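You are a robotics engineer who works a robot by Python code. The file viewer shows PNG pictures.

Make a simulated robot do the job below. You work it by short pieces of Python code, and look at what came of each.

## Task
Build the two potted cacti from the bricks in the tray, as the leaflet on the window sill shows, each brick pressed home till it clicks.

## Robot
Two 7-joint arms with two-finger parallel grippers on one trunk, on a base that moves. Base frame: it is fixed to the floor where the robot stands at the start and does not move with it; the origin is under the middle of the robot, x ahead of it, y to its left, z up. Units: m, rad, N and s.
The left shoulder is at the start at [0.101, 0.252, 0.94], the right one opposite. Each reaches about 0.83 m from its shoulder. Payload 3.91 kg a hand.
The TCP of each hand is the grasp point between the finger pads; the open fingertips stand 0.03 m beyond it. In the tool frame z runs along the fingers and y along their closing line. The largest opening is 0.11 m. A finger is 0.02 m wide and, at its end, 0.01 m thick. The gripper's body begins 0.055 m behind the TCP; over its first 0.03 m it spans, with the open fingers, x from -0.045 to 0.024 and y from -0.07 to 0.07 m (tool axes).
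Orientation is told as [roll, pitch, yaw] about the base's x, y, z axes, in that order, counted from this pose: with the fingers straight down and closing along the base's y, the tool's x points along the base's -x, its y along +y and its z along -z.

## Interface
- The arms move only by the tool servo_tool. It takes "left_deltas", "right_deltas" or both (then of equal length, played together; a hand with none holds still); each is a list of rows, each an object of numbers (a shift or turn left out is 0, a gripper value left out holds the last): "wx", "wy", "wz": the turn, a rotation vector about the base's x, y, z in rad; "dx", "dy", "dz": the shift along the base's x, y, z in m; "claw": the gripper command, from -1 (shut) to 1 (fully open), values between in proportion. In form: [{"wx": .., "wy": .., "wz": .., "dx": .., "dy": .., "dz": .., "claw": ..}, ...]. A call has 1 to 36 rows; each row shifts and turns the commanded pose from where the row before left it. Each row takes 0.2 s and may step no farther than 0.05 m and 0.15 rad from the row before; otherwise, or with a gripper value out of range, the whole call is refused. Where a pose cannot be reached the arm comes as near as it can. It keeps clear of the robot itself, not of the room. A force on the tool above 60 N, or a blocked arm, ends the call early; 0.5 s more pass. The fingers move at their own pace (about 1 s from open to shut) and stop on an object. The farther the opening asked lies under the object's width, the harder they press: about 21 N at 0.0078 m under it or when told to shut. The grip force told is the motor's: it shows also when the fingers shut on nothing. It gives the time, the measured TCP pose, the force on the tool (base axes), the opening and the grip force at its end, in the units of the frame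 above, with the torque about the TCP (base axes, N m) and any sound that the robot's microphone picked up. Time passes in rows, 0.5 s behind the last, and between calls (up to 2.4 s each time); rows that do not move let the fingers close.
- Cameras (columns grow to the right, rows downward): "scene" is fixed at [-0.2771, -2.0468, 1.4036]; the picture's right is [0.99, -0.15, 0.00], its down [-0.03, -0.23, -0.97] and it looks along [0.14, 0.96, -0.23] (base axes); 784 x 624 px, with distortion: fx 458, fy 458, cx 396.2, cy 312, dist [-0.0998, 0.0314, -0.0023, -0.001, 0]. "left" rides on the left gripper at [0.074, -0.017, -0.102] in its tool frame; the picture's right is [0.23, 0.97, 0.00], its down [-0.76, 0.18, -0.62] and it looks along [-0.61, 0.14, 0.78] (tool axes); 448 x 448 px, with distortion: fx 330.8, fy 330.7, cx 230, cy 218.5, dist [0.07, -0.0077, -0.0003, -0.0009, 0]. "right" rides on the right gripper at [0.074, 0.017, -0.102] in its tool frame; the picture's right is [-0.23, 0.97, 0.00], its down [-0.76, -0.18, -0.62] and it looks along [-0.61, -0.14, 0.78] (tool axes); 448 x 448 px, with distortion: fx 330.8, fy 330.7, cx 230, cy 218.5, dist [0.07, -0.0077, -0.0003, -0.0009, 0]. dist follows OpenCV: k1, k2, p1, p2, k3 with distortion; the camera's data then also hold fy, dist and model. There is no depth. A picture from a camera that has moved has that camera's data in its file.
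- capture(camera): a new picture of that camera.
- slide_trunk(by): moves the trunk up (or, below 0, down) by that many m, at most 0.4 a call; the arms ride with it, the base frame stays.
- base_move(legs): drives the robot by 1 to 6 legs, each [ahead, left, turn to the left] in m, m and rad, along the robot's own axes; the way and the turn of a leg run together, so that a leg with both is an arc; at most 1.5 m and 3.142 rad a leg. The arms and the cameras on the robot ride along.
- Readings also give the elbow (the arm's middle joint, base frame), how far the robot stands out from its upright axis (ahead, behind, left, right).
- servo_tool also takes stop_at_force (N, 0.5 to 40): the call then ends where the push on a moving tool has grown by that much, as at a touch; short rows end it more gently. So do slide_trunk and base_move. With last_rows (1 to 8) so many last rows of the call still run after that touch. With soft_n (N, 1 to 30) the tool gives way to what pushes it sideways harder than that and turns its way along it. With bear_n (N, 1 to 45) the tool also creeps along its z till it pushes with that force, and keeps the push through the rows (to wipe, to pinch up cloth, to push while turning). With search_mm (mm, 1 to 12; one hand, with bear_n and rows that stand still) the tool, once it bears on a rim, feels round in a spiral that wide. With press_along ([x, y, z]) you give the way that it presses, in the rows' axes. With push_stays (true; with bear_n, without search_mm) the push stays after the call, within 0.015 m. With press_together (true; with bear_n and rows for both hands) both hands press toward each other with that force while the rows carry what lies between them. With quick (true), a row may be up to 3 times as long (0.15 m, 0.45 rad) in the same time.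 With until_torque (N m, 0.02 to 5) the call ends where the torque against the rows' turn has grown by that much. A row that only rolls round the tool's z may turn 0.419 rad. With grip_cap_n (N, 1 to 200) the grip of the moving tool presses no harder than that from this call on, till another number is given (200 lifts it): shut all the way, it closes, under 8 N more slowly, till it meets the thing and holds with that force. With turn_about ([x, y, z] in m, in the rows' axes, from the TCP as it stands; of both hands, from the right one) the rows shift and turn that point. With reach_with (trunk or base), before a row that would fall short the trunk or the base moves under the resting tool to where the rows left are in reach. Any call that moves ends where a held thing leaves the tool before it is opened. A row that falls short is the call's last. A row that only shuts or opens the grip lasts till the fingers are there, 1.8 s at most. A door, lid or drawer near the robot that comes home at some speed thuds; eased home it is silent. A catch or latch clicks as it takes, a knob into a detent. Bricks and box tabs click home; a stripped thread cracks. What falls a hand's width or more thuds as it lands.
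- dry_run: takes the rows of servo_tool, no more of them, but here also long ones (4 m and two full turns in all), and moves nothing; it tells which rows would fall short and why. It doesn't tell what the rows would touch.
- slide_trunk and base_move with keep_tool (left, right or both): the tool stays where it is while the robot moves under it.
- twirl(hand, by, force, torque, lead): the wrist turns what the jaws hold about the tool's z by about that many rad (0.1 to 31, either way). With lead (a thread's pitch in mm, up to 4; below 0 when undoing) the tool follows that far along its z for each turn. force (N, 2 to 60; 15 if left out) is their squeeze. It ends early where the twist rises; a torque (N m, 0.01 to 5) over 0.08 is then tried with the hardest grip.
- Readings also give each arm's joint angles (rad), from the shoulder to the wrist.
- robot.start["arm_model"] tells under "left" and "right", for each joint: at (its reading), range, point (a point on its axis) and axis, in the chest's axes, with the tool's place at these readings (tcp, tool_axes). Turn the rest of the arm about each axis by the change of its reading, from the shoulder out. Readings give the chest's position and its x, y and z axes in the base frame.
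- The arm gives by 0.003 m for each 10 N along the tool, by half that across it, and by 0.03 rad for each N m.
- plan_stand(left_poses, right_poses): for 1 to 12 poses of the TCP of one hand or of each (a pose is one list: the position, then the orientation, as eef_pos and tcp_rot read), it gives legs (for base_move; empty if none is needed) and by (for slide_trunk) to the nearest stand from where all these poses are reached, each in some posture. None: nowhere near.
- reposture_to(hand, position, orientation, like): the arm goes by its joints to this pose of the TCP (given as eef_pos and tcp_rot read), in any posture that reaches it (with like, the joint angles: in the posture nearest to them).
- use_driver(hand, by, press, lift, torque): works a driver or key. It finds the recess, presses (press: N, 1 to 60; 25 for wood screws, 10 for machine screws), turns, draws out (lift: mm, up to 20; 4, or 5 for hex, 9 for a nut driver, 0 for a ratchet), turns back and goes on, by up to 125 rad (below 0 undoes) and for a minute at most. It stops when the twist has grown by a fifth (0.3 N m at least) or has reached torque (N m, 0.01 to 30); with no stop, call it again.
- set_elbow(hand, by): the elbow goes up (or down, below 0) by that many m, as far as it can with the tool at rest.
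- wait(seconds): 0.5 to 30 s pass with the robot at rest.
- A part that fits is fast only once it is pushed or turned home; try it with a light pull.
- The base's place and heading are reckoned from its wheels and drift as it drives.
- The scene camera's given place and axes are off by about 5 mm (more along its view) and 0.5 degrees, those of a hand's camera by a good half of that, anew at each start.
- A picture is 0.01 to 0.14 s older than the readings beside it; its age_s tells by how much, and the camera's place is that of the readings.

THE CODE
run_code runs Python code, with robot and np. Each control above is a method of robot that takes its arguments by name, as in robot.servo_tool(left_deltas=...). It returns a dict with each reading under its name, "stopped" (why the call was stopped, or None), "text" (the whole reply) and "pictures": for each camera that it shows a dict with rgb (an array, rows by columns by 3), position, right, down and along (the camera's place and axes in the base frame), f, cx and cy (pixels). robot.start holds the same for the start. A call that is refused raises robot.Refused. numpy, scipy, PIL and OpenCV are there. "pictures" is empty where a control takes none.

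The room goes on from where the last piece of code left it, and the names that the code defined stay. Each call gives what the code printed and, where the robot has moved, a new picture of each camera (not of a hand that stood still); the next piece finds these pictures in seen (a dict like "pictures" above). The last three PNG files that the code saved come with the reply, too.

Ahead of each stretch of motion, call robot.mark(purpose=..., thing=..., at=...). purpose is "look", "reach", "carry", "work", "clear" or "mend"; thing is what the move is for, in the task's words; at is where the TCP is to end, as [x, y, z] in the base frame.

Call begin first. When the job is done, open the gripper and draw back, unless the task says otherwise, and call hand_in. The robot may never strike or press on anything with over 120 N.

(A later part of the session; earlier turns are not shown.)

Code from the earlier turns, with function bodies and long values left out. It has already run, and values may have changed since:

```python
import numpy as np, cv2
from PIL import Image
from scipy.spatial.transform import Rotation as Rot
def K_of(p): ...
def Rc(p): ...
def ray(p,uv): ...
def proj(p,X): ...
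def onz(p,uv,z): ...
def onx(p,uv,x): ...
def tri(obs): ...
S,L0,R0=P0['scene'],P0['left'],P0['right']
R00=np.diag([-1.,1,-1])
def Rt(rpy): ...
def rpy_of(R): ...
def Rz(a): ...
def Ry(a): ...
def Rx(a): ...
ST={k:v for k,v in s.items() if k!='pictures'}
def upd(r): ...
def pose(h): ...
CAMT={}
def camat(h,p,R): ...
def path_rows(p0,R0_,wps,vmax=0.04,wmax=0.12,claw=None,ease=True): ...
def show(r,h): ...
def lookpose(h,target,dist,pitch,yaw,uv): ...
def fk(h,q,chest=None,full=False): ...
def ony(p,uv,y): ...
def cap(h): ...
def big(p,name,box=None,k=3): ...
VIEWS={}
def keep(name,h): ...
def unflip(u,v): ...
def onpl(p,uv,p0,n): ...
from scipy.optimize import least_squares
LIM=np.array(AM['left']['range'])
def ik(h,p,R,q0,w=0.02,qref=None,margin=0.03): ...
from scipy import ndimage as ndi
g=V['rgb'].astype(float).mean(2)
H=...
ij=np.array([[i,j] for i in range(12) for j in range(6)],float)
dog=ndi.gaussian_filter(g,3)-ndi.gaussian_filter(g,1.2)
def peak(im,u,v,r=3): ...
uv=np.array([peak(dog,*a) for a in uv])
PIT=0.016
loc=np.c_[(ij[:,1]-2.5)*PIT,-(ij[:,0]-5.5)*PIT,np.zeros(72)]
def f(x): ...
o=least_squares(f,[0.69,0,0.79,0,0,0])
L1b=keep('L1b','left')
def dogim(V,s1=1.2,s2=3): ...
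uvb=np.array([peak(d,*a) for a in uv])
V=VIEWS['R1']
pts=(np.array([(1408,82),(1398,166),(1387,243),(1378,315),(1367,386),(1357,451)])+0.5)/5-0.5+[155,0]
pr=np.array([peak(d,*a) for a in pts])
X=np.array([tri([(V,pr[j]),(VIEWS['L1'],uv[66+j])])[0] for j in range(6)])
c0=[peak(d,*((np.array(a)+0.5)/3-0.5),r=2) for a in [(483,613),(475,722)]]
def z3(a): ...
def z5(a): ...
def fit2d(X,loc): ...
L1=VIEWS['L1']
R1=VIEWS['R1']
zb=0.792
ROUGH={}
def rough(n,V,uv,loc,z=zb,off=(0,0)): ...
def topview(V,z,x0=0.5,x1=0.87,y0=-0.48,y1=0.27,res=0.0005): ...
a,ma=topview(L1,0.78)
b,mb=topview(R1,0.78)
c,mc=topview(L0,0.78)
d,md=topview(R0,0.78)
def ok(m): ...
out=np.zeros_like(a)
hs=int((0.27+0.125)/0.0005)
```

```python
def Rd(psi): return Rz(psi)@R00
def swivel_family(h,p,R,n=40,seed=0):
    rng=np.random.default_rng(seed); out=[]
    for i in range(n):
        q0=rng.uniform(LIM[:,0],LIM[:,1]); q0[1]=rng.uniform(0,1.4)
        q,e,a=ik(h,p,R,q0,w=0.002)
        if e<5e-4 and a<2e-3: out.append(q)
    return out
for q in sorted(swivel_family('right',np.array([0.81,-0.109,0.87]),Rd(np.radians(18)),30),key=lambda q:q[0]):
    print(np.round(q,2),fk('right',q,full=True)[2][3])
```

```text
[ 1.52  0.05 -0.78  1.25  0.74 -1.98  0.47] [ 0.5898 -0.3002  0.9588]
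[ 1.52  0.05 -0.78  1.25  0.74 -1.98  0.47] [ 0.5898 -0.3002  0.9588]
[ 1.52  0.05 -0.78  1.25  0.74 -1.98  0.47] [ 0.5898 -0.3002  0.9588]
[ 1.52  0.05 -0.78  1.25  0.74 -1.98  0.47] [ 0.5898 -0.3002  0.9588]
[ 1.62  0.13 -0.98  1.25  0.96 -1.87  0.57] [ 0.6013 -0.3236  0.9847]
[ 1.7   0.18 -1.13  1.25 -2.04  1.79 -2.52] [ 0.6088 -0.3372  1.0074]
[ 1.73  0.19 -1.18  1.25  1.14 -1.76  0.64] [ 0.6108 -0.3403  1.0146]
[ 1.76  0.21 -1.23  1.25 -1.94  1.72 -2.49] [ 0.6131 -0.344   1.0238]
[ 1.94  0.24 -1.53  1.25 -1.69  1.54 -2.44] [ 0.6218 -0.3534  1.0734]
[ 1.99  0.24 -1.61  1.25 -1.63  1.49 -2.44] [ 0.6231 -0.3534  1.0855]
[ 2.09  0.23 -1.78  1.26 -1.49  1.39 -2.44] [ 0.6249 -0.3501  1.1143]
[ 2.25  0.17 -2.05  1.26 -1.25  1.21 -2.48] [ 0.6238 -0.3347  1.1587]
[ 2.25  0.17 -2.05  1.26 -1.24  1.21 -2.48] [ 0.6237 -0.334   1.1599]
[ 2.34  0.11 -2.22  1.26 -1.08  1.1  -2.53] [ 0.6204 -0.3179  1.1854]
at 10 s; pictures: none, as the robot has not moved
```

```python
def jpath(h,qa,qb,n=21):
    Ps=np.array([fk(h,qa+(qb-qa)*t)[0] for t in np.linspace(0,1,n)])
    d=Ps[-1]-Ps[0]; L=np.linalg.norm(d); d/=max(L,1e-9); v=Ps-Ps[0]; t=np.clip(v@d,0,L)
    return np.linalg.norm(v-np.outer(t,d),axis=1).max(),Ps[:,2].min(),Ps[:,0].max(),Ps
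def track(h,q,wps):
    p0,R0_=fk(h,q); q=np.array(q)
    for p,R in wps:
        for t in np.linspace(0,1,6)[1:]:
            q,e,a=ik(h,p0+(np.array(p)-p0)*t,Rot.from_rotvec(t*Rot.from_matrix(R@R0_.T).as_rotvec()).as_matrix()@R0_,q,w=0.01)
        p0,R0_=np.array(p),R
    return q,e,a
qn=[1.9,0.24,-1.5,1.25,1.45,-1.55,0.7]
for mid in([0.62,-0.42,1.0],[0.58,-0.45,1.0],[0.65,-0.45,1.0],[0.6,-0.35,1.0],[0.66,-0.36,1.0]):
    qa,e,a=track('right',ST['right_joint angles'],[(mid,Rd(0.3))])
    for end in([0.75,-0.2,0.97],[0.65,-0.3,0.97],[0.80,-0.11,0.90]):
        qb,e2,_=ik('right',np.array(end),Rd(0.3),qn,w=0.005)
        print(mid,np.round(qa,2),round(e,4),end,np.round(qb,2),np.round(jpath('right',qa,qb)[:3],3))
```

```text
[0.62, -0.42, 1.0] [-0.72  1.79  1.43  2.16  1.75 -1.7   0.51] 0.0 [0.75, -0.2, 0.97] [ 2.05  0.57 -1.41  1.69  1.57 -1.72  0.81] [0.111 0.895 0.75 ]
[0.62, -0.42, 1.0] [-0.72  1.79  1.43  2.16  1.75 -1.7   0.51] 0.0 [0.65, -0.3, 0.97] [ 2.03  0.99 -1.37  2.15  1.64 -1.72  0.86] [0.073 0.942 0.65 ]
[0.62, -0.42, 1.0] [-0.72  1.79  1.43  2.16  1.75 -1.7   0.51] 0.0 [0.8, -0.11, 0.9] [ 1.97  0.26 -1.48  1.33  1.46 -1.61  0.75] [0.177 0.812 0.8  ]
[0.58, -0.45, 1.0] [-0.7   1.63  1.46  2.25  1.75 -1.75  0.45] 0.0 [0.75, -0.2, 0.97] [ 2.05  0.57 -1.41  1.69  1.57 -1.72  0.81] [0.099 0.898 0.75 ]
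[0.58, -0.45, 1.0] [-0.7   1.63  1.46  2.25  1.75 -1.75  0.45] 0.0 [0.65, -0.3, 0.97] [ 2.03  0.99 -1.37  2.15  1.64 -1.72  0.86] [0.049 0.942 0.65 ]
[0.58, -0.45, 1.0] [-0.7   1.63  1.46  2.25  1.75 -1.75  0.45] 0.0 [0.8, -0.11, 0.9] [ 1.97  0.26 -1.48  1.33  1.46 -1.61  0.75] [0.159 0.819 0.8  ]
[0.65, -0.45, 1.0] [-0.73  1.81  1.42  2.02  1.72 -1.7   0.38] 0.0 [0.75, -0.2, 0.97] [ 2.05  0.57 -1.41  1.69  1.57 -1.72  0.81] [0.12  0.885 0.75 ]
[0.65, -0.45, 1.0] [-0.73  1.81  1.42  2.02  1.72 -1.7   0.38] 0.0 [0.65, -0.3, 0.97] [ 2.03  0.99 -1.37  2.15  1.64 -1.72  0.86] [0.081 0.938 0.65 ]
[0.65, -0.45, 1.0] [-0.73  1.81  1.42  2.02  1.72 -1.7   0.38] 0.0 [0.8, -0.11, 0.9] [ 1.97  0.26 -1.48  1.33  1.46 -1.61  0.75] [0.188 0.797 0.8  ]
[0.6, -0.35, 1.0] [-0.71  1.92  1.43  2.29  1.8  -1.64  0.77] 0.0 [0.75, -0.2, 0.97] [ 2.05  0.57 -1.41  1.69  1.57 -1.72  0.81] [0.144 0.908 0.75 ]
[0.6, -0.35, 1.0] [-0.71  1.92  1.43  2.29  1.8  -1.64  0.77] 0.0 [0.65, -0.3, 0.97] [ 2.03  0.99 -1.37  2.15  1.64 -1.72  0.86] [0.11  0.948 0.65 ]
[0.6, -0.35, 1.0] [-0.71  1.92  1.43  2.29  1.8  -1.64  0.77] 0.0 [0.8, -0.11, 0.9] [ 1.97  0.26 -1.48  1.33  1.46 -1.61  0.75] [0.191 0.826 0.8  ]
[0.66, -0.36, 1.0] [-0.74  2.02  1.42  2.07  1.77 -1.63  0.64] 0.0 [0.75, -0.2, 0.97] [ 2.05  0.57 -1.41  1.69  1.57 -1.72  0.81] [0.183 0.896 0.75 ]
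[0.66, -0.36, 1.0] [-0.74  2.02  1.42  2.07  1.77 -1.63  0.64] 0.0 [0.65, -0.3, 0.97] [ 2.03  0.99 -1.37  2.15  1.64 -1.72  0.86] [0.148 0.944 0.66 ]
[0.66, -0.36, 1.0] [-0.74  2.02  1.42  2.07  1.77 -1.63  0.64] 0.0 [0.8, -0.11, 0.9] [ 1.97  0.26 -1.48  1.33  1.46 -1.61  0.75] [0.229 0.807 0.8  ]
at 10 s; pictures: none, as the robot has not moved
```

```python
mid=np.array([0.63,-0.41,1.02])
rows=path_rows(*pose('right'),[(mid,Rd(0.3))],vmax=0.045)
r=robot.dry_run(right_deltas=rows); print(len(rows),r['text'])
robot.mark(purpose='reach',thing='orange 2x4 brick',at=[0.81,-0.109,0.86])
r=upd(robot.servo_tool(right_deltas=rows)); show(r,'right')
keep('R2','right')
qa=np.array(ST['right_joint angles']); end=np.array([0.72,-0.22,0.99])
qb,e2,_=ik('right',end,Rd(0.3),qn,w=0.005); print(qb,jpath('right',qa,qb)[:3])
```

```text
11 every row is in reach
right t 12.5 pos [0.6311, -0.4118, 1.0203] rot [0.004, -0.011, 0.292] F [0.6, -0.1, -0.7] T [0.01, 0.02, -0.03] w 0.1101 g 0.1 q [-0.684, 1.84, 1.449, 2.124, 1.787, -1.719, 0.536] stop None
[ 2.0753  0.6634 -1.3789  1.8285  1.6241 -1.7579  0.8661] (np.float64(0.11189297612446403), np.float64(0.9278756427578604), np.float64(0.7200009014821827))
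at 13 s; pictures: scene, right
```

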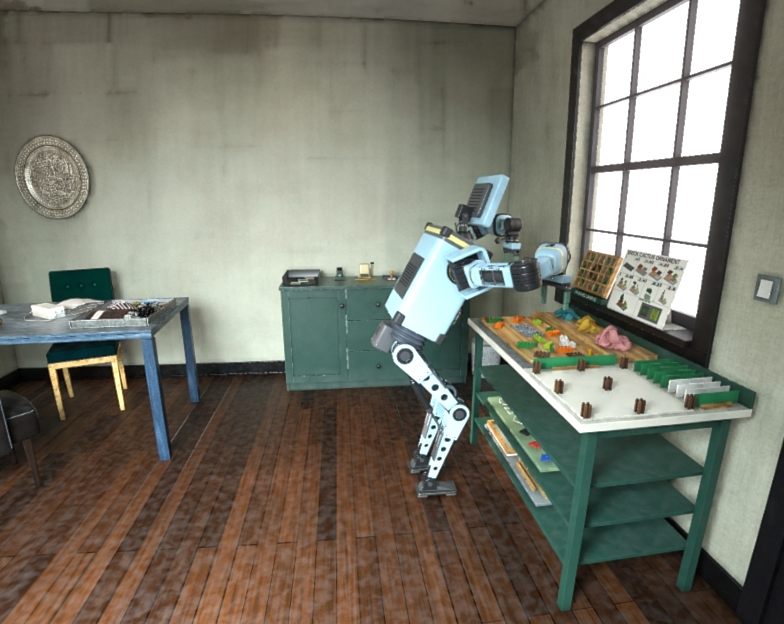

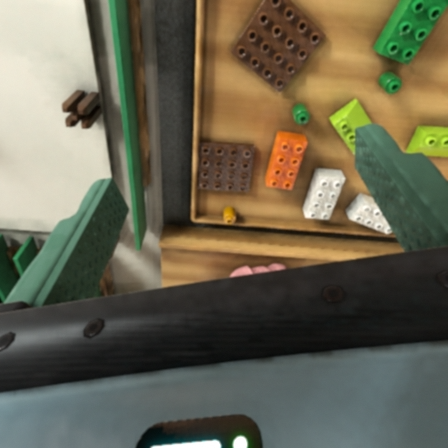

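```python
end=np.array([0.70,-0.31,1.0])
qb,e2,_=ik('right',end,Rd(0.0),qn,w=0.005); print(qb,jpath('right',qa,qb)[:3])
robot.mark(purpose='reach',thing='white 2x4 brick',at=end.tolist())
try:
    r=upd(robot.reposture_to(hand='right',position=end.tolist(),orientation=[0,0,0.0],like=[float(v) for v in qb])); print(r['text'])
    keep('R3','right')
except robot.Refused as e: print('refused',e)
ql=ST['left_joint angles']
q1,e,a=track('left',ql,[([0.805,-0.1025,0.85],Rd(0.33))]); print(q1,e,fk('left',q1,full=True)[2][3])
for ps in(1.6,-1.55):
    q2,e,a=track('left',q1,[([0.725,0.033,0.82],Rd(ps))]); print(ps,q2,e,fk('left',q2,full=True)[2][3])
```

```text
[ 2.0835  0.9195 -1.3537  1.9358  1.6601 -1.7798  1.0222] (np.float64(0.10030639592825599), np.float64(0.9544763239442327), np.float64(0.7000012315205466))
clock: 19.8
left_eef_pos: [0.6407, 0.0731, 1.0975]
left_tcp_rot: [0.0, 0.002, -0.004]
left_contact_force: [-0.5, 0.3, -0.3]
left_ft_torque: [0.01, 0.01, 0.01]
left_width: 0.1102
left_grasp_force: 0.0
left_joint angles: [2.538, 0.611, -1.571, 1.962, 2.026, -1.669, 1.375]
left_elbow: [0.5542, 0.3664, 1.2433]
right_eef_pos: [0.7014, -0.311, 0.9998]
right_tcp_rot: [0.008, 0.003, -0.003]
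right_contact_force: [-0.1, 0.5, 0.8]
right_ft_torque: [-0.01, 0.0, 0.02]
right_width: 0.1101
right_grasp_force: 0.1
right_joint angles: [-0.518, 2.26, 1.103, 1.93, 1.887, -1.426, 0.946]
right_elbow: [0.4969, -0.5423, 1.2251]
trunk travel left (down, up): [-0.379, 0.135]
robot x, y, heading: [0.2247, -0.0474, -0.0]
stands out: [0.527, 0.299, 0.479, 0.568]
chest position: [0.2779, -0.0503, 1.1235]
chest axes: [[0.877, -0.0037, -0.4805], [0.0042, 1.0, 0.0], [0.4805, -0.002, 0.877]]
[ 2.0567 -0.0929 -1.826   0.9468  1.7086 -1.3565  1.361 ] 4.104502440932917e-06 [0.6247 0.1404 1.1013]
1.6 [ 2.128   0.3857 -1.9576  1.6809  1.5839 -1.2018  2.8868] 1.5623271758338146e-06 [0.6158 0.2997 1.1205]
-1.55 [ 2.088   0.3997 -1.9039  1.6807  1.5489 -1.2443 -0.2636] 9.674352785690034e-07 [0.6146 0.3036 1.1092]
at 20 s; pictures: scene, right
```

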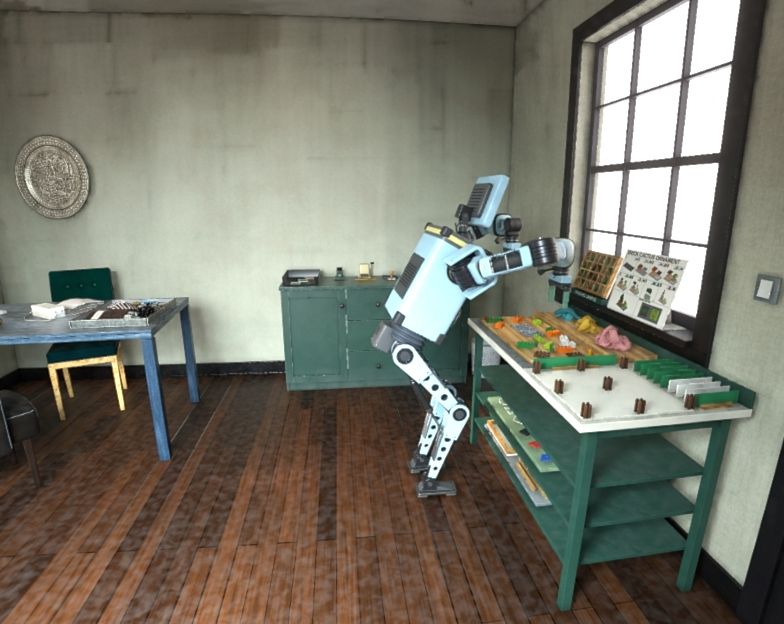

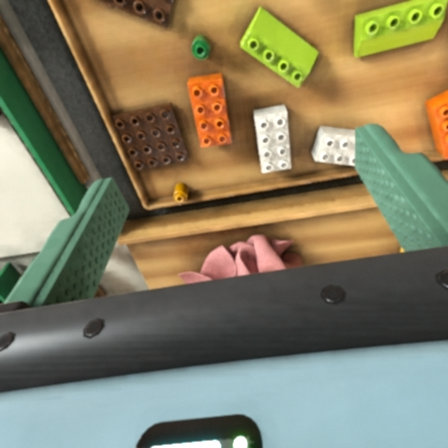

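```python
qa=np.array(ST['right_joint angles']); pa=fk('right',qa)[0]
res=[]
for x in(0.58,0.64,0.7):
  for y in(-0.5,-0.42,-0.34):
    for z in(0.92,0.96,1.0):
      for q1 in(1.4,1.7,2.0,2.3,2.6):
        q0=np.array([q1,1.2,-1.35-(q1-2.0)*0.9,2.0,1.65,-1.7,0.9])
        qb,e,a=ik('right',np.array([x,y,z]),Rd(0),q0,w=0.01)
        if e>1e-3 or qb[1]>1.5: continue
        dev,zmin,xm,Ps=jpath('right',qa,qb)
        res.append((dev,min(z,pa[2])-zmin,x,y,z,qb))
res.sort(key=lambda t:t[0]+3*max(t[1],0))
for t in res[:15]: print(np.round(t[:5],3),np.round(t[5],2))
```

```text
[ 0.076  0.002  0.64  -0.5    1.   ] [ 1.53  1.38 -0.72  1.97  1.6  -1.9   0.55]
[ 0.087  0.     0.64  -0.5    0.96 ] [ 1.45  1.41 -0.77  1.99  1.56 -1.78  0.54]
[ 0.082  0.004  0.64  -0.5    1.   ] [ 1.78  1.41 -1.01  1.97  1.63 -1.84  0.54]
[ 0.094  0.     0.64  -0.5    0.96 ] [ 1.71  1.44 -1.06  1.99  1.59 -1.72  0.54]
[ 0.09   0.002  0.58  -0.42   1.   ] [ 1.53  1.39 -0.7   2.3   1.72 -1.88  0.88]
[ 0.105 -0.     0.58  -0.42   0.96 ] [ 1.43  1.43 -0.76  2.32  1.63 -1.76  0.86]
[ 0.097  0.003  0.58  -0.42   1.   ] [ 1.79  1.43 -0.99  2.3   1.74 -1.82  0.87]
[ 0.102  0.002  0.64  -0.5    0.96 ] [ 1.98  1.45 -1.36  1.99  1.61 -1.69  0.53]
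[ 0.108 -0.     0.64  -0.5    0.92 ] [ 1.37  1.42 -0.82  1.99  1.51 -1.66  0.53]
[ 0.089  0.008  0.64  -0.5    1.   ] [ 2.05  1.43 -1.31  1.97  1.66 -1.79  0.54]
[ 0.113 -0.     0.58  -0.42   0.96 ] [ 1.71  1.45 -1.06  2.32  1.65 -1.71  0.86]
[ 0.115 -0.     0.64  -0.5    0.92 ] [ 1.64  1.45 -1.12  1.99  1.53 -1.62  0.53]
[ 0.105  0.005  0.58  -0.42   1.   ] [ 2.06  1.44 -1.29  2.3   1.76 -1.78  0.87]
[ 0.121 -0.     0.64  -0.5    0.92 ] [ 1.92  1.46 -1.42  1.99  1.56 -1.58  0.53]
[ 0.122 -0.     0.58  -0.42   0.92 ] [ 1.35  1.44 -0.83  2.33  1.53 -1.65  0.85]
at 20 s; pictures: none, as the robot has not moved
```

```python
end=np.array([0.62,-0.46,0.97])
qb,e2,_=ik('right',end,Rd(0.0),[1.65,1.41,-0.95,2.13,1.62,-1.78,0.7],w=0.005); print(qb,jpath('right',qa,qb)[:3])
robot.mark(purpose='mend',thing='right arm posture, to reach the base plate',at=end.tolist())
try:
    r=upd(robot.reposture_to(hand='right',position=end.tolist(),orientation=[0,0,0.0],like=[float(v) for v in qb])); print(r['text'])
    keep('R4','right')
except robot.Refused as e: print('refused',e)
```

```text
[ 1.643   1.4175 -0.9535  2.1246  1.6182 -1.768   0.6876] (np.float64(0.0952148013711967), np.float64(0.9693746471573026), np.float64(0.7013655850919018))
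clock: 24.8
left_eef_pos: [0.6409, 0.0731, 1.0972]
left_tcp_rot: [0.0, 0.002, -0.004]
left_contact_force: [-0.6, -0.3, 0.8]
left_ft_torque: [-0.01, -0.03, -0.03]
left_width: 0.1102
left_grasp_force: 0.1
left_joint angles: [2.527, 0.611, -1.569, 1.963, 2.019, -1.667, 1.377]
left_elbow: [0.5567, 0.3686, 1.2463]
right_eef_pos: [0.6204, -0.4602, 0.9708]
right_tcp_rot: [-0.003, 0.003, -0.004]
right_contact_force: [-0.2, 1.2, 0.0]
right_ft_torque: [-0.04, 0.0, 0.0]
right_width: 0.1101
right_grasp_force: 0.1
right_joint angles: [1.527, 1.401, -0.838, 2.121, 1.6, -1.789, 0.689]
right_elbow: [0.3675, -0.6235, 1.0936]
trunk travel left (down, up): [-0.378, 0.136]
robot x, y, heading: [0.2247, -0.0474, -0.0]
stands out: [0.459, 0.298, 0.479, 0.648]
chest position: [0.2771, -0.0501, 1.1258]
chest axes: [[0.8787, -0.0037, -0.4774], [0.0042, 1.0, -0.0001], [0.4774, -0.002, 0.8787]]
at 25 s; pictures: scene, right
```

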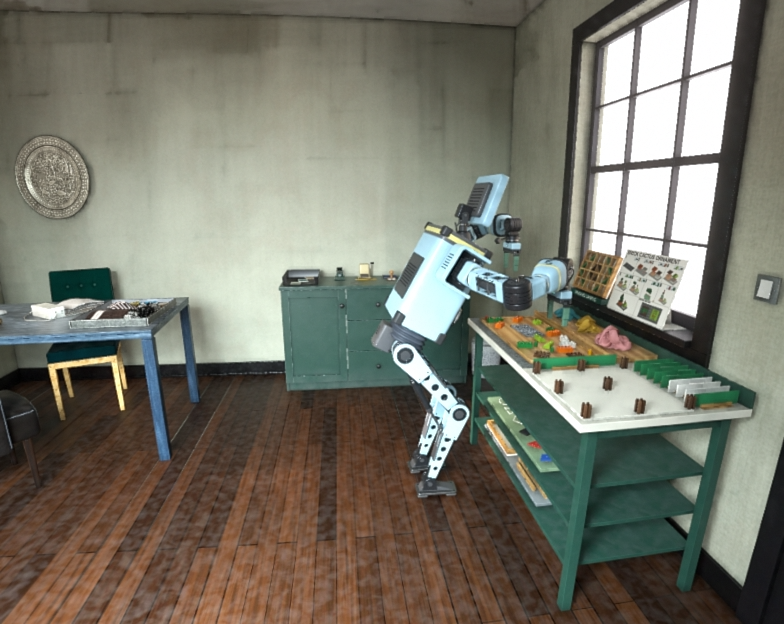

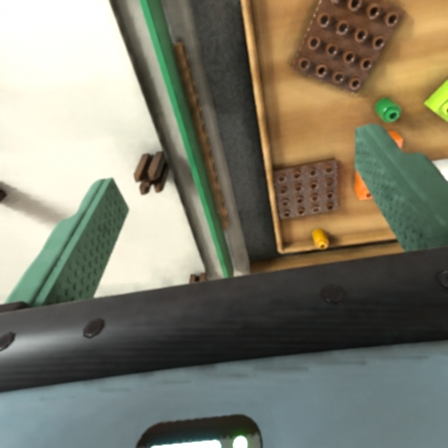

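```python
def cl(w): return float(np.clip(2*w/0.11-1,-1,1))
def run(h,rows,**kw):
    r=upd(robot.servo_tool(**{h+'_deltas':rows},**kw)); show(r,h)
    for ln in r['text'].split('\n'):
        if not any(ln.startswith(k) for k in('clock','left_','right_','trunk','robot x','stands','chest','left joints','right joints')): print('  >>',ln)
    return r
def go(h,wps,w=None,vmax=0.04,wmax=0.13,**kw):
    rows=path_rows(*pose(h),wps,vmax=vmax,wmax=wmax,claw=None if w is None else cl(w))
    return run(h,rows,**kw)
robot.mark(purpose='reach',thing='orange 2x4 brick',at=[0.805,-0.1025,0.805])
go('left',[([0.705,-0.005,0.965],Rd(0.15))],w=0.08)
V=keep('L2','left'); V['w']=ST['left_width']
go('left',[([0.803,-0.1025,0.845],Rd(0.33))],w=0.046)
V=keep('L3','left'); V['w']=ST['left_width']
big(VIEWS['L2'],'a.png',(0,0,448,310)); big(V,'b.png',(100,40,360,280),5)
```

```text
left t 26.8 pos [0.7045, -0.0044, 0.9655] rot [0.002, 0.001, 0.144] F [0.2, 0.2, -0.2] T [-0.03, 0.0, 0.01] w 0.0799 g 0.1 q [2.302, 0.351, -1.735, 1.737, 1.775, -1.457, 1.506] stop None
left t 28.6 pos [0.8013, -0.1025, 0.844] rot [-0.001, -0.001, 0.335] F [0.4, -0.2, -0.1] T [0.0, -0.02, 0.05] w 0.046 g 0.1 q [2.037, -0.091, -1.808, 0.955, 1.677, -1.358, 1.377] stop None
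at 29 s; pictures: scene, left, a.png, b.png
```

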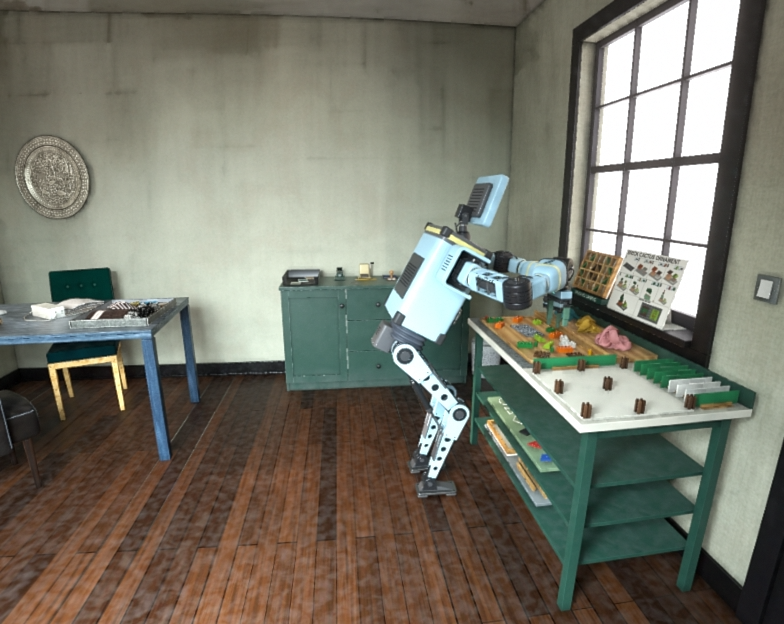

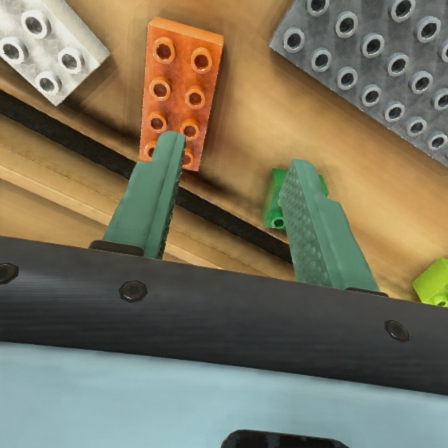

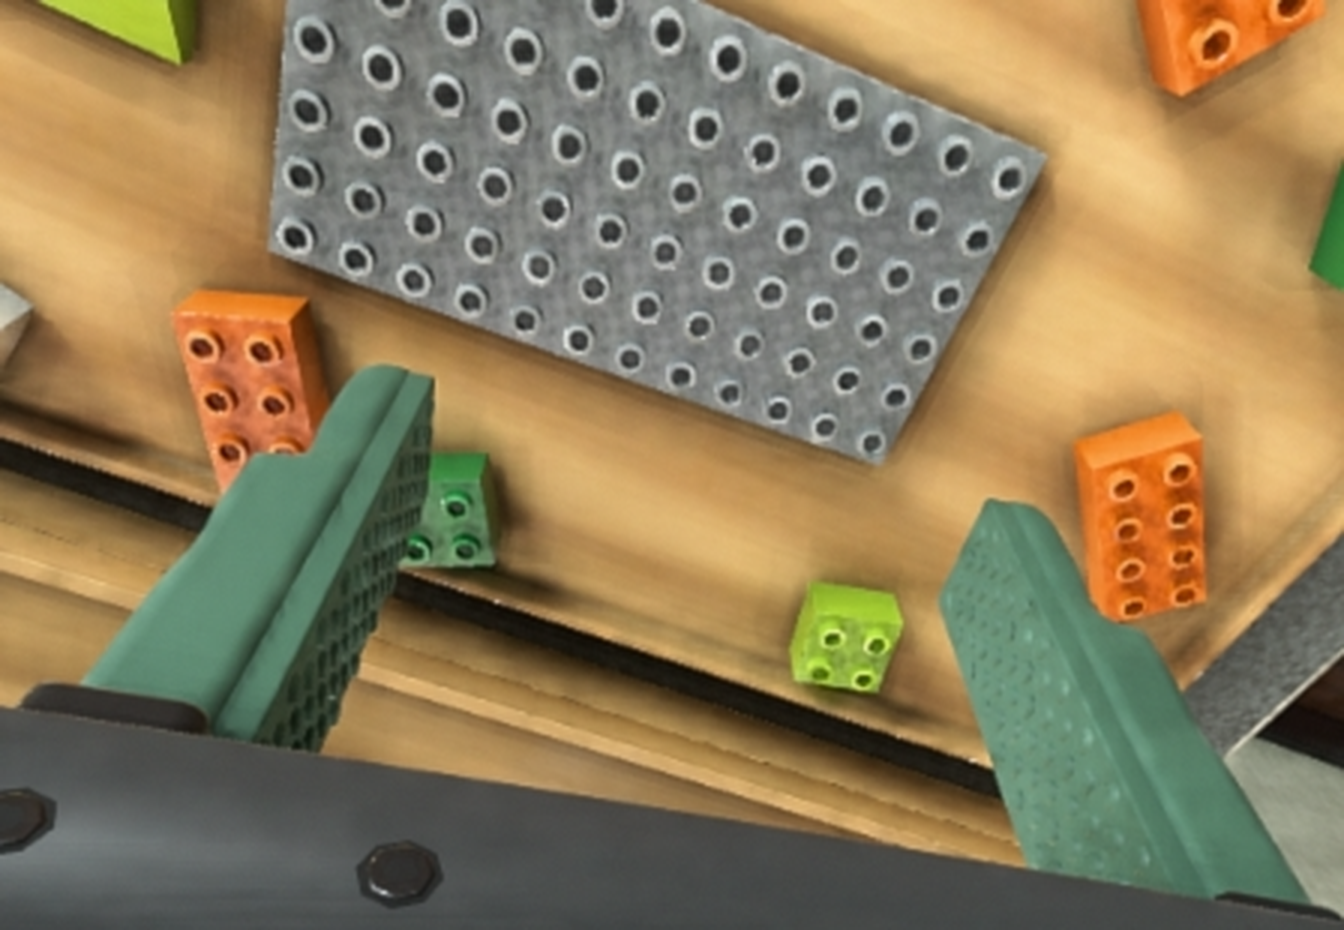

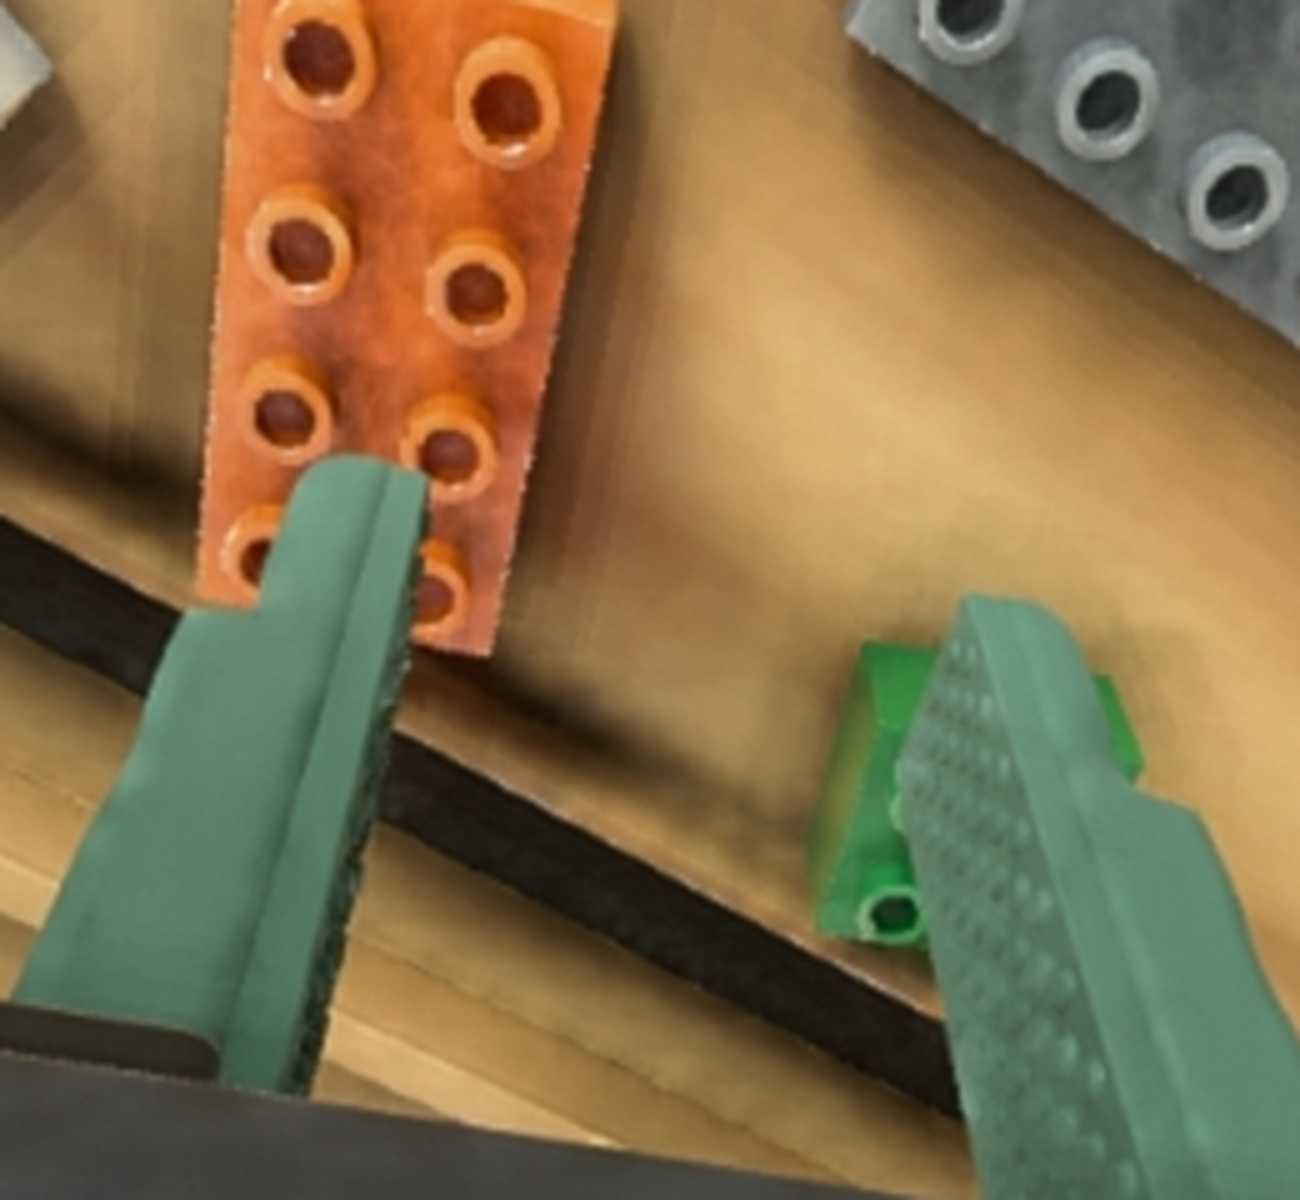

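```python
V=VIEWS['L3']; print(V['position'],V['right'],V['down'],V['along'],V['age_s'])
print('corner stud',onz(V,[(294,40)],0.778))
print('brick studs',onz(V,[(163,51),(201,61),(159,90),(195,98),(156,122),(189,131)],0.791))
print(proj(V,[[0.805,-0.1025,0.79]]))
V=VIEWS['L2']
print('corner stud',onz(V,z3([(295,236),(870,442),(1008,177)]),0.778))
print('brick studs',onz(V,z3([(203,345),(262,350),(216,401),(274,404),(229,452)]),0.791))
print(onz(L1,z3([(168,376),(205,372)]),0.791))
```

```text
[ 0.7389 -0.144   0.9472] [-0.5356  0.8444 -0.0014] [0.6592 0.419  0.6244] [ 0.5278  0.3335 -0.7811] 0.039
corner stud [[ 0.7508 -0.1025  0.778 ]]
brick studs [[ 0.7828 -0.15    0.791 ]
 [ 0.7774 -0.1346  0.791 ]
 [ 0.7984 -0.1449  0.791 ]
 [ 0.7926 -0.1294  0.791 ]
 [ 0.813  -0.1399  0.791 ]
 [ 0.8084 -0.1243  0.791 ]]
[[229.7073 146.549 ]]
corner stud [[ 0.7499 -0.1022  0.778 ]
 [ 0.7457  0.0736  0.778 ]
 [ 0.6653  0.0714  0.778 ]]
brick studs [[ 0.7839 -0.1189  0.791 ]
 [ 0.7792 -0.1038  0.791 ]
 [ 0.7998 -0.1143  0.791 ]
 [ 0.7944 -0.0989  0.791 ]
 [ 0.8152 -0.1094  0.791 ]]
[[ 0.7862 -0.1187  0.791 ]
 [ 0.7807 -0.1038  0.791 ]]
at 29 s; pictures: none, as the robot has not moved
```

```python
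def overlay_pts(V,Xs,name,box=(0,0,448,310),k=3):
    im=np.array(Image.fromarray(V['rgb'][box[1]:box[3],box[0]:box[2]]).resize(((box[2]-box[0])*k,(box[3]-box[1])*k),Image.LANCZOS))
    for u in proj(V,Xs):
        if np.all(np.abs(u)<2000): cv2.circle(im,(int((u[0]-box[0]+0.5)*k),int((u[1]-box[1]+0.5)*k)),3,(255,0,255),-1)
    Image.fromarray(im).save(name)
def grid(nx,ny,q,z):
    g=np.array([[(i-(nx-1)/2)*PIT,(j-(ny-1)/2)*PIT,0] for i in range(nx) for j in range(ny)])
    return g@Rz(q[2]).T+[q[0],q[1],z]
Xs=np.vstack([grid(6,12,[0.7077,-0.015,0.0254],0.778),grid(4,2,ROUGH['o4L'],0.791),grid(2,2,ROUGH['g3'],0.791),grid(2,2,ROUGH['lime'],0.791),grid(4,2,ROUGH['w2'],0.791)])
Vn=cap('left')
overlay_pts(Vn,Xs,'a.png'); overlay_pts(VIEWS['L2'],Xs,'b.png')
print(np.abs(Vn['rgb'].astype(float)-VIEWS['L3']['rgb']).mean())
```

```text
4.595409159757653
at 29 s; pictures: a.png, b.png
```

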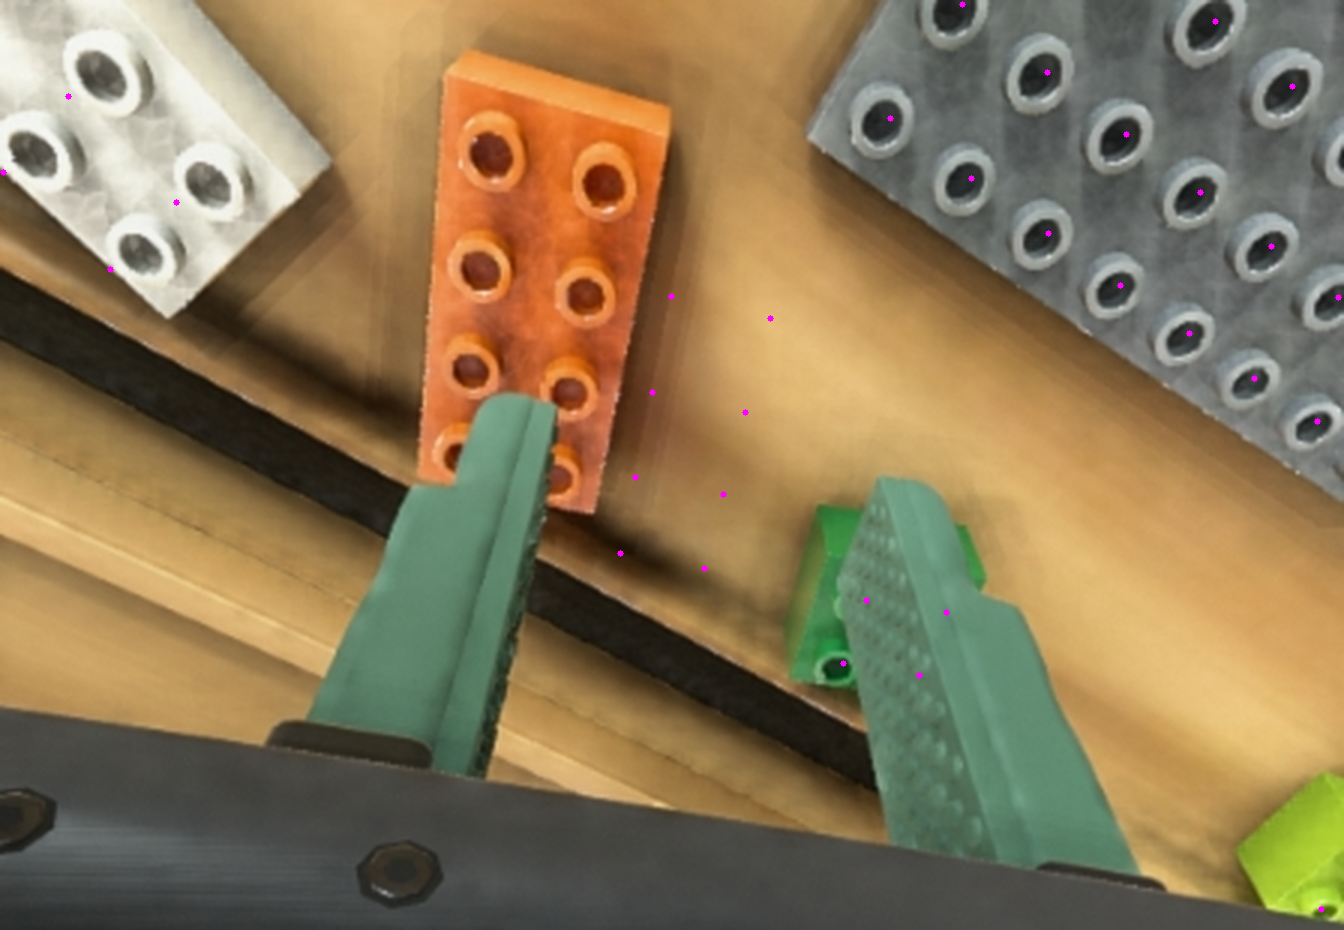

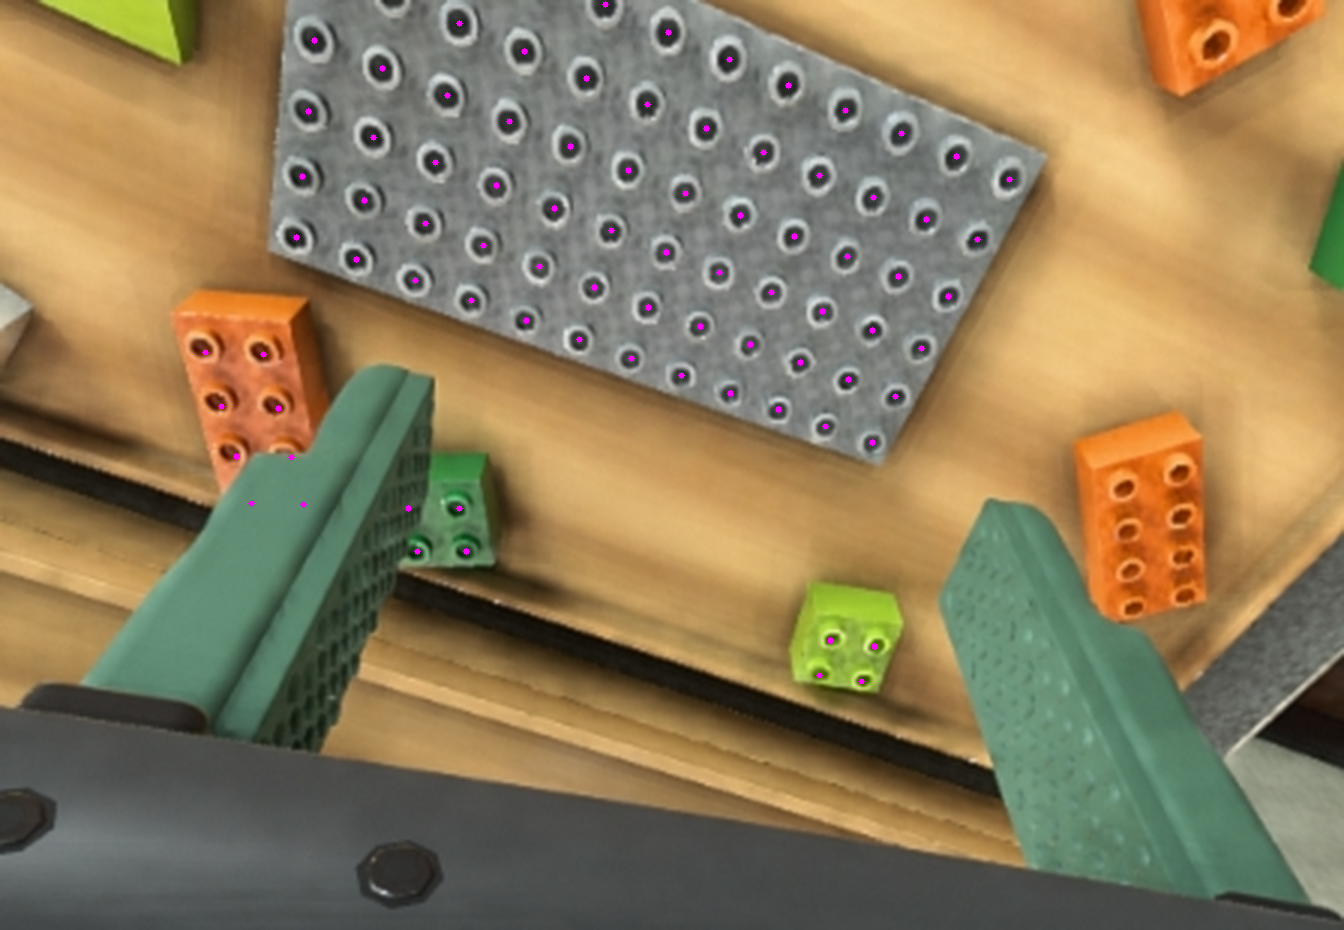

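```python
RH,RS=0.0030,0.0047
def lum(V):
    if 'lum' not in V:
        x=V['rgb'].astype(float); V['lum']=ndi.spline_filter(ndi.gaussian_filter(np.sqrt((x**2).mean(2)),0.5),3)
    return V['lum']
def samp(V,uv): return ndi.map_coordinates(lum(V),[uv[...,1],uv[...,0]],order=3,prefilter=False,mode='nearest')
ANG=np.linspace(0,2*np.pi,36,endpoint=False); DIRS=np.c_[np.cos(ANG),np.sin(ANG),np.zeros(36)]
def stud_center(V,X,search=0.003,Rm=np.eye(3),vis=None,rh=None):
    """X: predicted 3D centre of stud top. returns pixel of centre, radius, quality"""
    rh=rh or RH; X=np.array(X,float); D=DIRS@Rm.T
    if search>0:
        gx=np.arange(-search,search+1e-9,0.0004); G=np.array([[a,b,0] for a in gx for b in gx if a*a+b*b<=search**2+1e-12])@Rm.T
        Pi=X+G[:,None,:]+D[None,::2]*(rh-0.0009); Po=X+G[:,None,:]+D[None,::2]*(rh+0.0008)
        a=samp(V,proj(V,Pi.reshape(-1,3))).reshape(len(G),-1); b=samp(V,proj(V,Po.reshape(-1,3))).reshape(len(G),-1)
        d=b-a; sc=np.sign(d)*np.sqrt(np.abs(d)); X=X+G[sc.mean(1).argmax()]
    rr=np.arange(rh-0.0012,rh+0.00121,0.0001)
    for it in range(3):
        Pp=X+D[:,None,:]*rr[None,:,None]; uv=proj(V,Pp.reshape(-1,3)); I=samp(V,uv).reshape(36,-1)
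        g=np.gradient(I,axis=1); k=g[:,1:-1].argmax(1)+1; ar=np.arange(36)
        g0,g1,g2=g[ar,k-1],g[ar,k],g[ar,k+1]; den=g0-2*g1+g2
        off=np.where(den<-1e-9,(g0-g2)/(2*np.minimum(den,-1e-9)),0).clip(-1,1); r=rr[k]+off*0.0001
        good=(k>1)&(k<len(rr)-2)&(g1>0.25*np.median(g1))&(g1>0)
        e=proj(V,X+D*rh); good&=(e[:,0]>1)&(e[:,0]<446)&(e[:,1]>1)&(e[:,1]<446)
        if vis is not None: good&=vis(X+D*rh)
        if good.sum()<16: return None
        A=np.c_[DIRS[:,:2],np.ones(36)]; w=good*1.0
        for j in range(4):
            sol=np.linalg.lstsq(A*w[:,None],r*w,rcond=None)[0]; res=r-A@sol; w=good/np.sqrt(1+(res/0.00015)**2)
        X=X+Rm@np.r_[sol[:2],0]
    return proj(V,X)[0],sol[2],np.sqrt(np.mean(res[good]**2)),good.sum(),np.median(g1)
def inimg(V,X,m=8):
    u=proj(V,X); c=(np.atleast_2d(X)-V['position'])@V['along']
    lim=(238+ (u[:,0])*0.148) if V['hand']=='left' else (304-u[:,0]*0.128)
    return (u[:,0]>m)&(u[:,0]<447-m)&(u[:,1]>m)&(u[:,1]<lim-m)&(c>0.03)
def finger_vis(V,X,w=None,pad=0.0015):
    """True where not hidden by a finger (boxes in tool frame)"""
    p,R=V['tcp']; w=V.get('w',0.11) if w is None else w
    o=R.T@(V['position']-p); T=(np.atleast_2d(X)-p)@R; d=T-o; vis=np.ones(len(T),bool)
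    for sg in(-1,1):
        for (hx,th,z0,z1) in((0.0105,0.011,0.0,0.031),(0.013,0.021,-0.06,0.012)):
            lo=np.array([-hx-pad,min(sg*(w/2-pad*0.3),sg*(w/2+th+pad)),z0]); hi=np.array([hx+pad,max(sg*(w/2-pad*0.3),sg*(w/2+th+pad)),z1+pad])
            with np.errstate(divide='ignore',invalid='ignore'):
                t0=(lo-o)/d; t1=(hi-o)/d
            tn=np.minimum(t0,t1).max(1); tf=np.maximum(t0,t1).min(1)
            vis&=~((tn<tf)&(tn<0.995)&(tf>0))
    return vis
for n in('L1','R1','R2','R3','R4','L1b'): VIEWS[n]['w']=0.11
PL=grid(6,12,[0,0,0],0)
def measure(V,Xs,search=0.003,vis=None,Rm=np.eye(3),maxrms=0.00035):
    out={}
    ok_=inimg(V,Xs)&finger_vis(V,Xs)
    if vis is not None: ok_&=vis(Xs)
    for i in np.where(ok_)[0]:
        m=stud_center(V,Xs[i],search,Rm,vis=lambda Q:finger_vis(V,Q)&(vis(Q) if vis is not None else True))
        if m is not None and m[2]<maxrms and m[3]>=22: out[i]=m
    return out
PLOBS={}
for n in('L1','L2','L3'):
    V=VIEWS[n]; m=measure(V,grid(6,12,[0.7077,-0.015,0.0254],0.778))
    idx=np.array(list(m)); uv=np.array([m[i][0] for i in idx]); PLOBS[n]=(idx,uv)
    o=least_squares(lambda x:(proj(V,PL[idx]@Rot.from_euler('xyz',[x[4],x[5],x[3]]).as_matrix().T+x[:3])-uv).ravel(),[0.7,0,0.78,0,0,0])
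    print(n,len(idx),o.x,'rms',np.sqrt((o.fun**2).mean()).round(3),'r',np.mean([m[i][1] for i in idx]),np.mean([m[i][2] for i in idx]))
V=VIEWS['L3']; Xs=grid(4,2,[0.8027,-0.1345,0.33],0.792); m=measure(V,Xs); print({i:np.round(np.r_[v[0],v[1]*1e3,v[2]*1e3,v[3:]],2) for i,v in m.items()})
idx=np.array(list(m)); uv=np.array([m[i][0] for i in idx]); G=grid(4,2,[0,0,0],0)
o=least_squares(lambda x:(proj(V,G[idx]@Rz(x[3]).T+x[:3])-uv).ravel(),[0.8,-0.13,0.79,0.3]); print(o.x,np.sqrt((o.fun**2).mean()))
big(V,'a.png',(130,0,330,190),7)
```

```text
L1 72 [ 0.7088 -0.0151  0.779   0.0252  0.0004 -0.0046] rms 0.08 r 0.0026312593071863757 0.00012351806737784948
L2 64 [ 0.7077 -0.0152  0.7787  0.0249  0.     -0.0049] rms 0.078 r 0.002805264516880463 0.0001166905460426837
L3 12 [ 0.7086 -0.0159  0.7795  0.026   0.0008 -0.0031] rms 0.063 r 0.0029237178365567732 0.0001152838055008844
{np.int64(0): array([163.34,  51.41,   2.93,   0.12,  36.  ,  11.96]), np.int64(1): array([200.88,  61.58,   2.95,   0.09,  36.  ,  10.87]), np.int64(2): array([159.74,  89.96,   2.95,   0.07,  36.  ,  11.55]), np.int64(3): array([194.68,  98.66,   2.89,   0.08,  36.  ,  10.  ]), np.int64(5): array([189.54, 130.88,   2.88,   0.06,  24.  ,   8.32])}
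[ 0.8026 -0.1344  0.7923  0.3303] 0.04976832077688236
at 29 s; pictures: a.png
```

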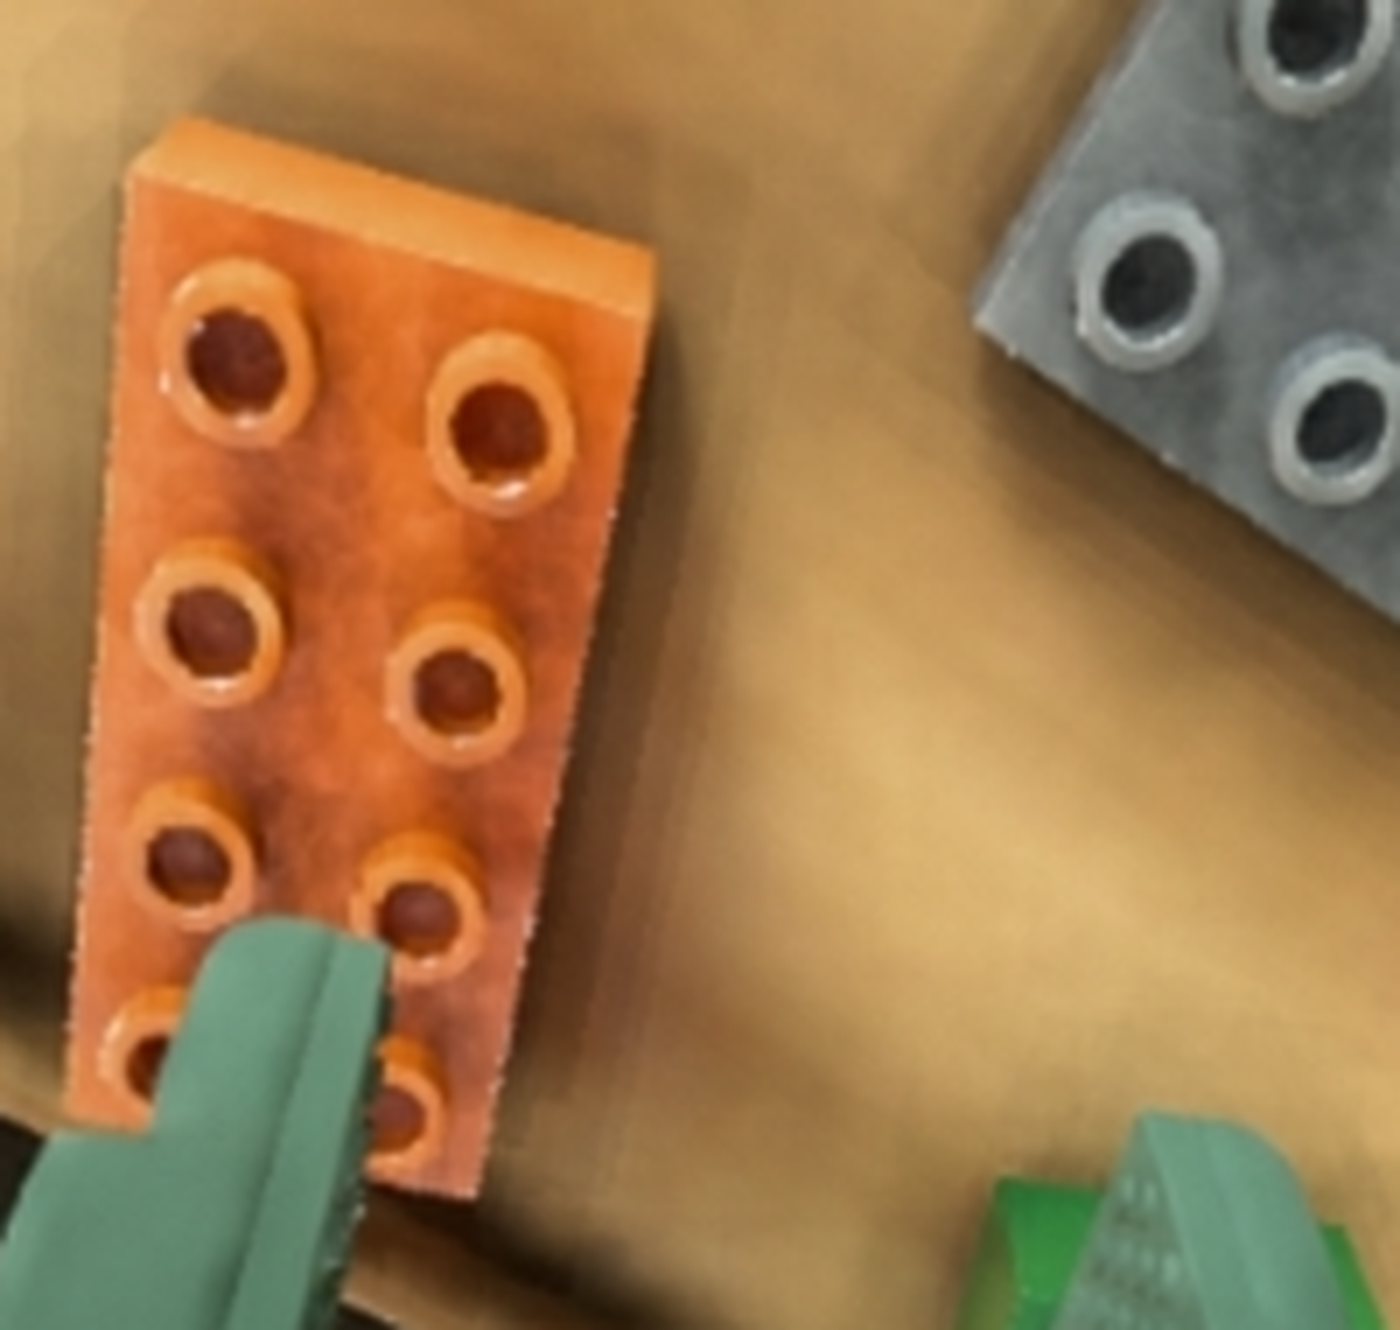

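```python
V=VIEWS['L3']; x=o.x
def z7(a): return (np.array(a,float)+0.5)/7-0.5+[130,0]
top=z7([(129,175),(646,318),(66,1112),(477,1196)]); bot=z7([(188,116),(657,249)])
def f(v):
    hw,zt_,zb_=v; c=np.array([[-hw-.016,-hw,zt_],[-hw-.016,hw,zt_],[hw+.016,-hw,zt_],[hw+.016,hw,zt_],[-hw-.016,-hw,zb_],[-hw-.016,hw,zb_]])
    return (proj(V,c@Rz(x[3]).T+x[:3])-np.vstack([top,bot])).ravel()
oo=least_squares(f,[0.0159,-0.004,-0.023]); print(oo.x*1000,oo.fun.round(2))
# finger features
crops=[]
for n,cs in (('L1',[(106,117),(359,173),(342,206)]),('L2',[(144,125),(329,166),(313,199)]),('L3',[(185,134),(293,159),(279,192)])):
    row=[]
    for c in cs:
        im=VIEWS[n]['rgb'][c[1]-14:c[1]+14,c[0]-14:c[0]+14]; im=cv2.resize(im,None,fx=14,fy=14,interpolation=cv2.INTER_CUBIC)
        cv2.drawMarker(im,(203,203),(255,0,255),cv2.MARKER_CROSS,10,1); row.append(im)
    crops.append(np.hstack(row))
Image.fromarray(np.vstack(crops)).save('a.png')
```

```text
[ 15.5196  -3.8132 -24.0158] [ 0.01 -0.52  0.05 -0.11  0.37  0.13 -0.66  0.25 -0.11 -0.11 -0.69 -0.06]
at 29 s; pictures: a.png
```

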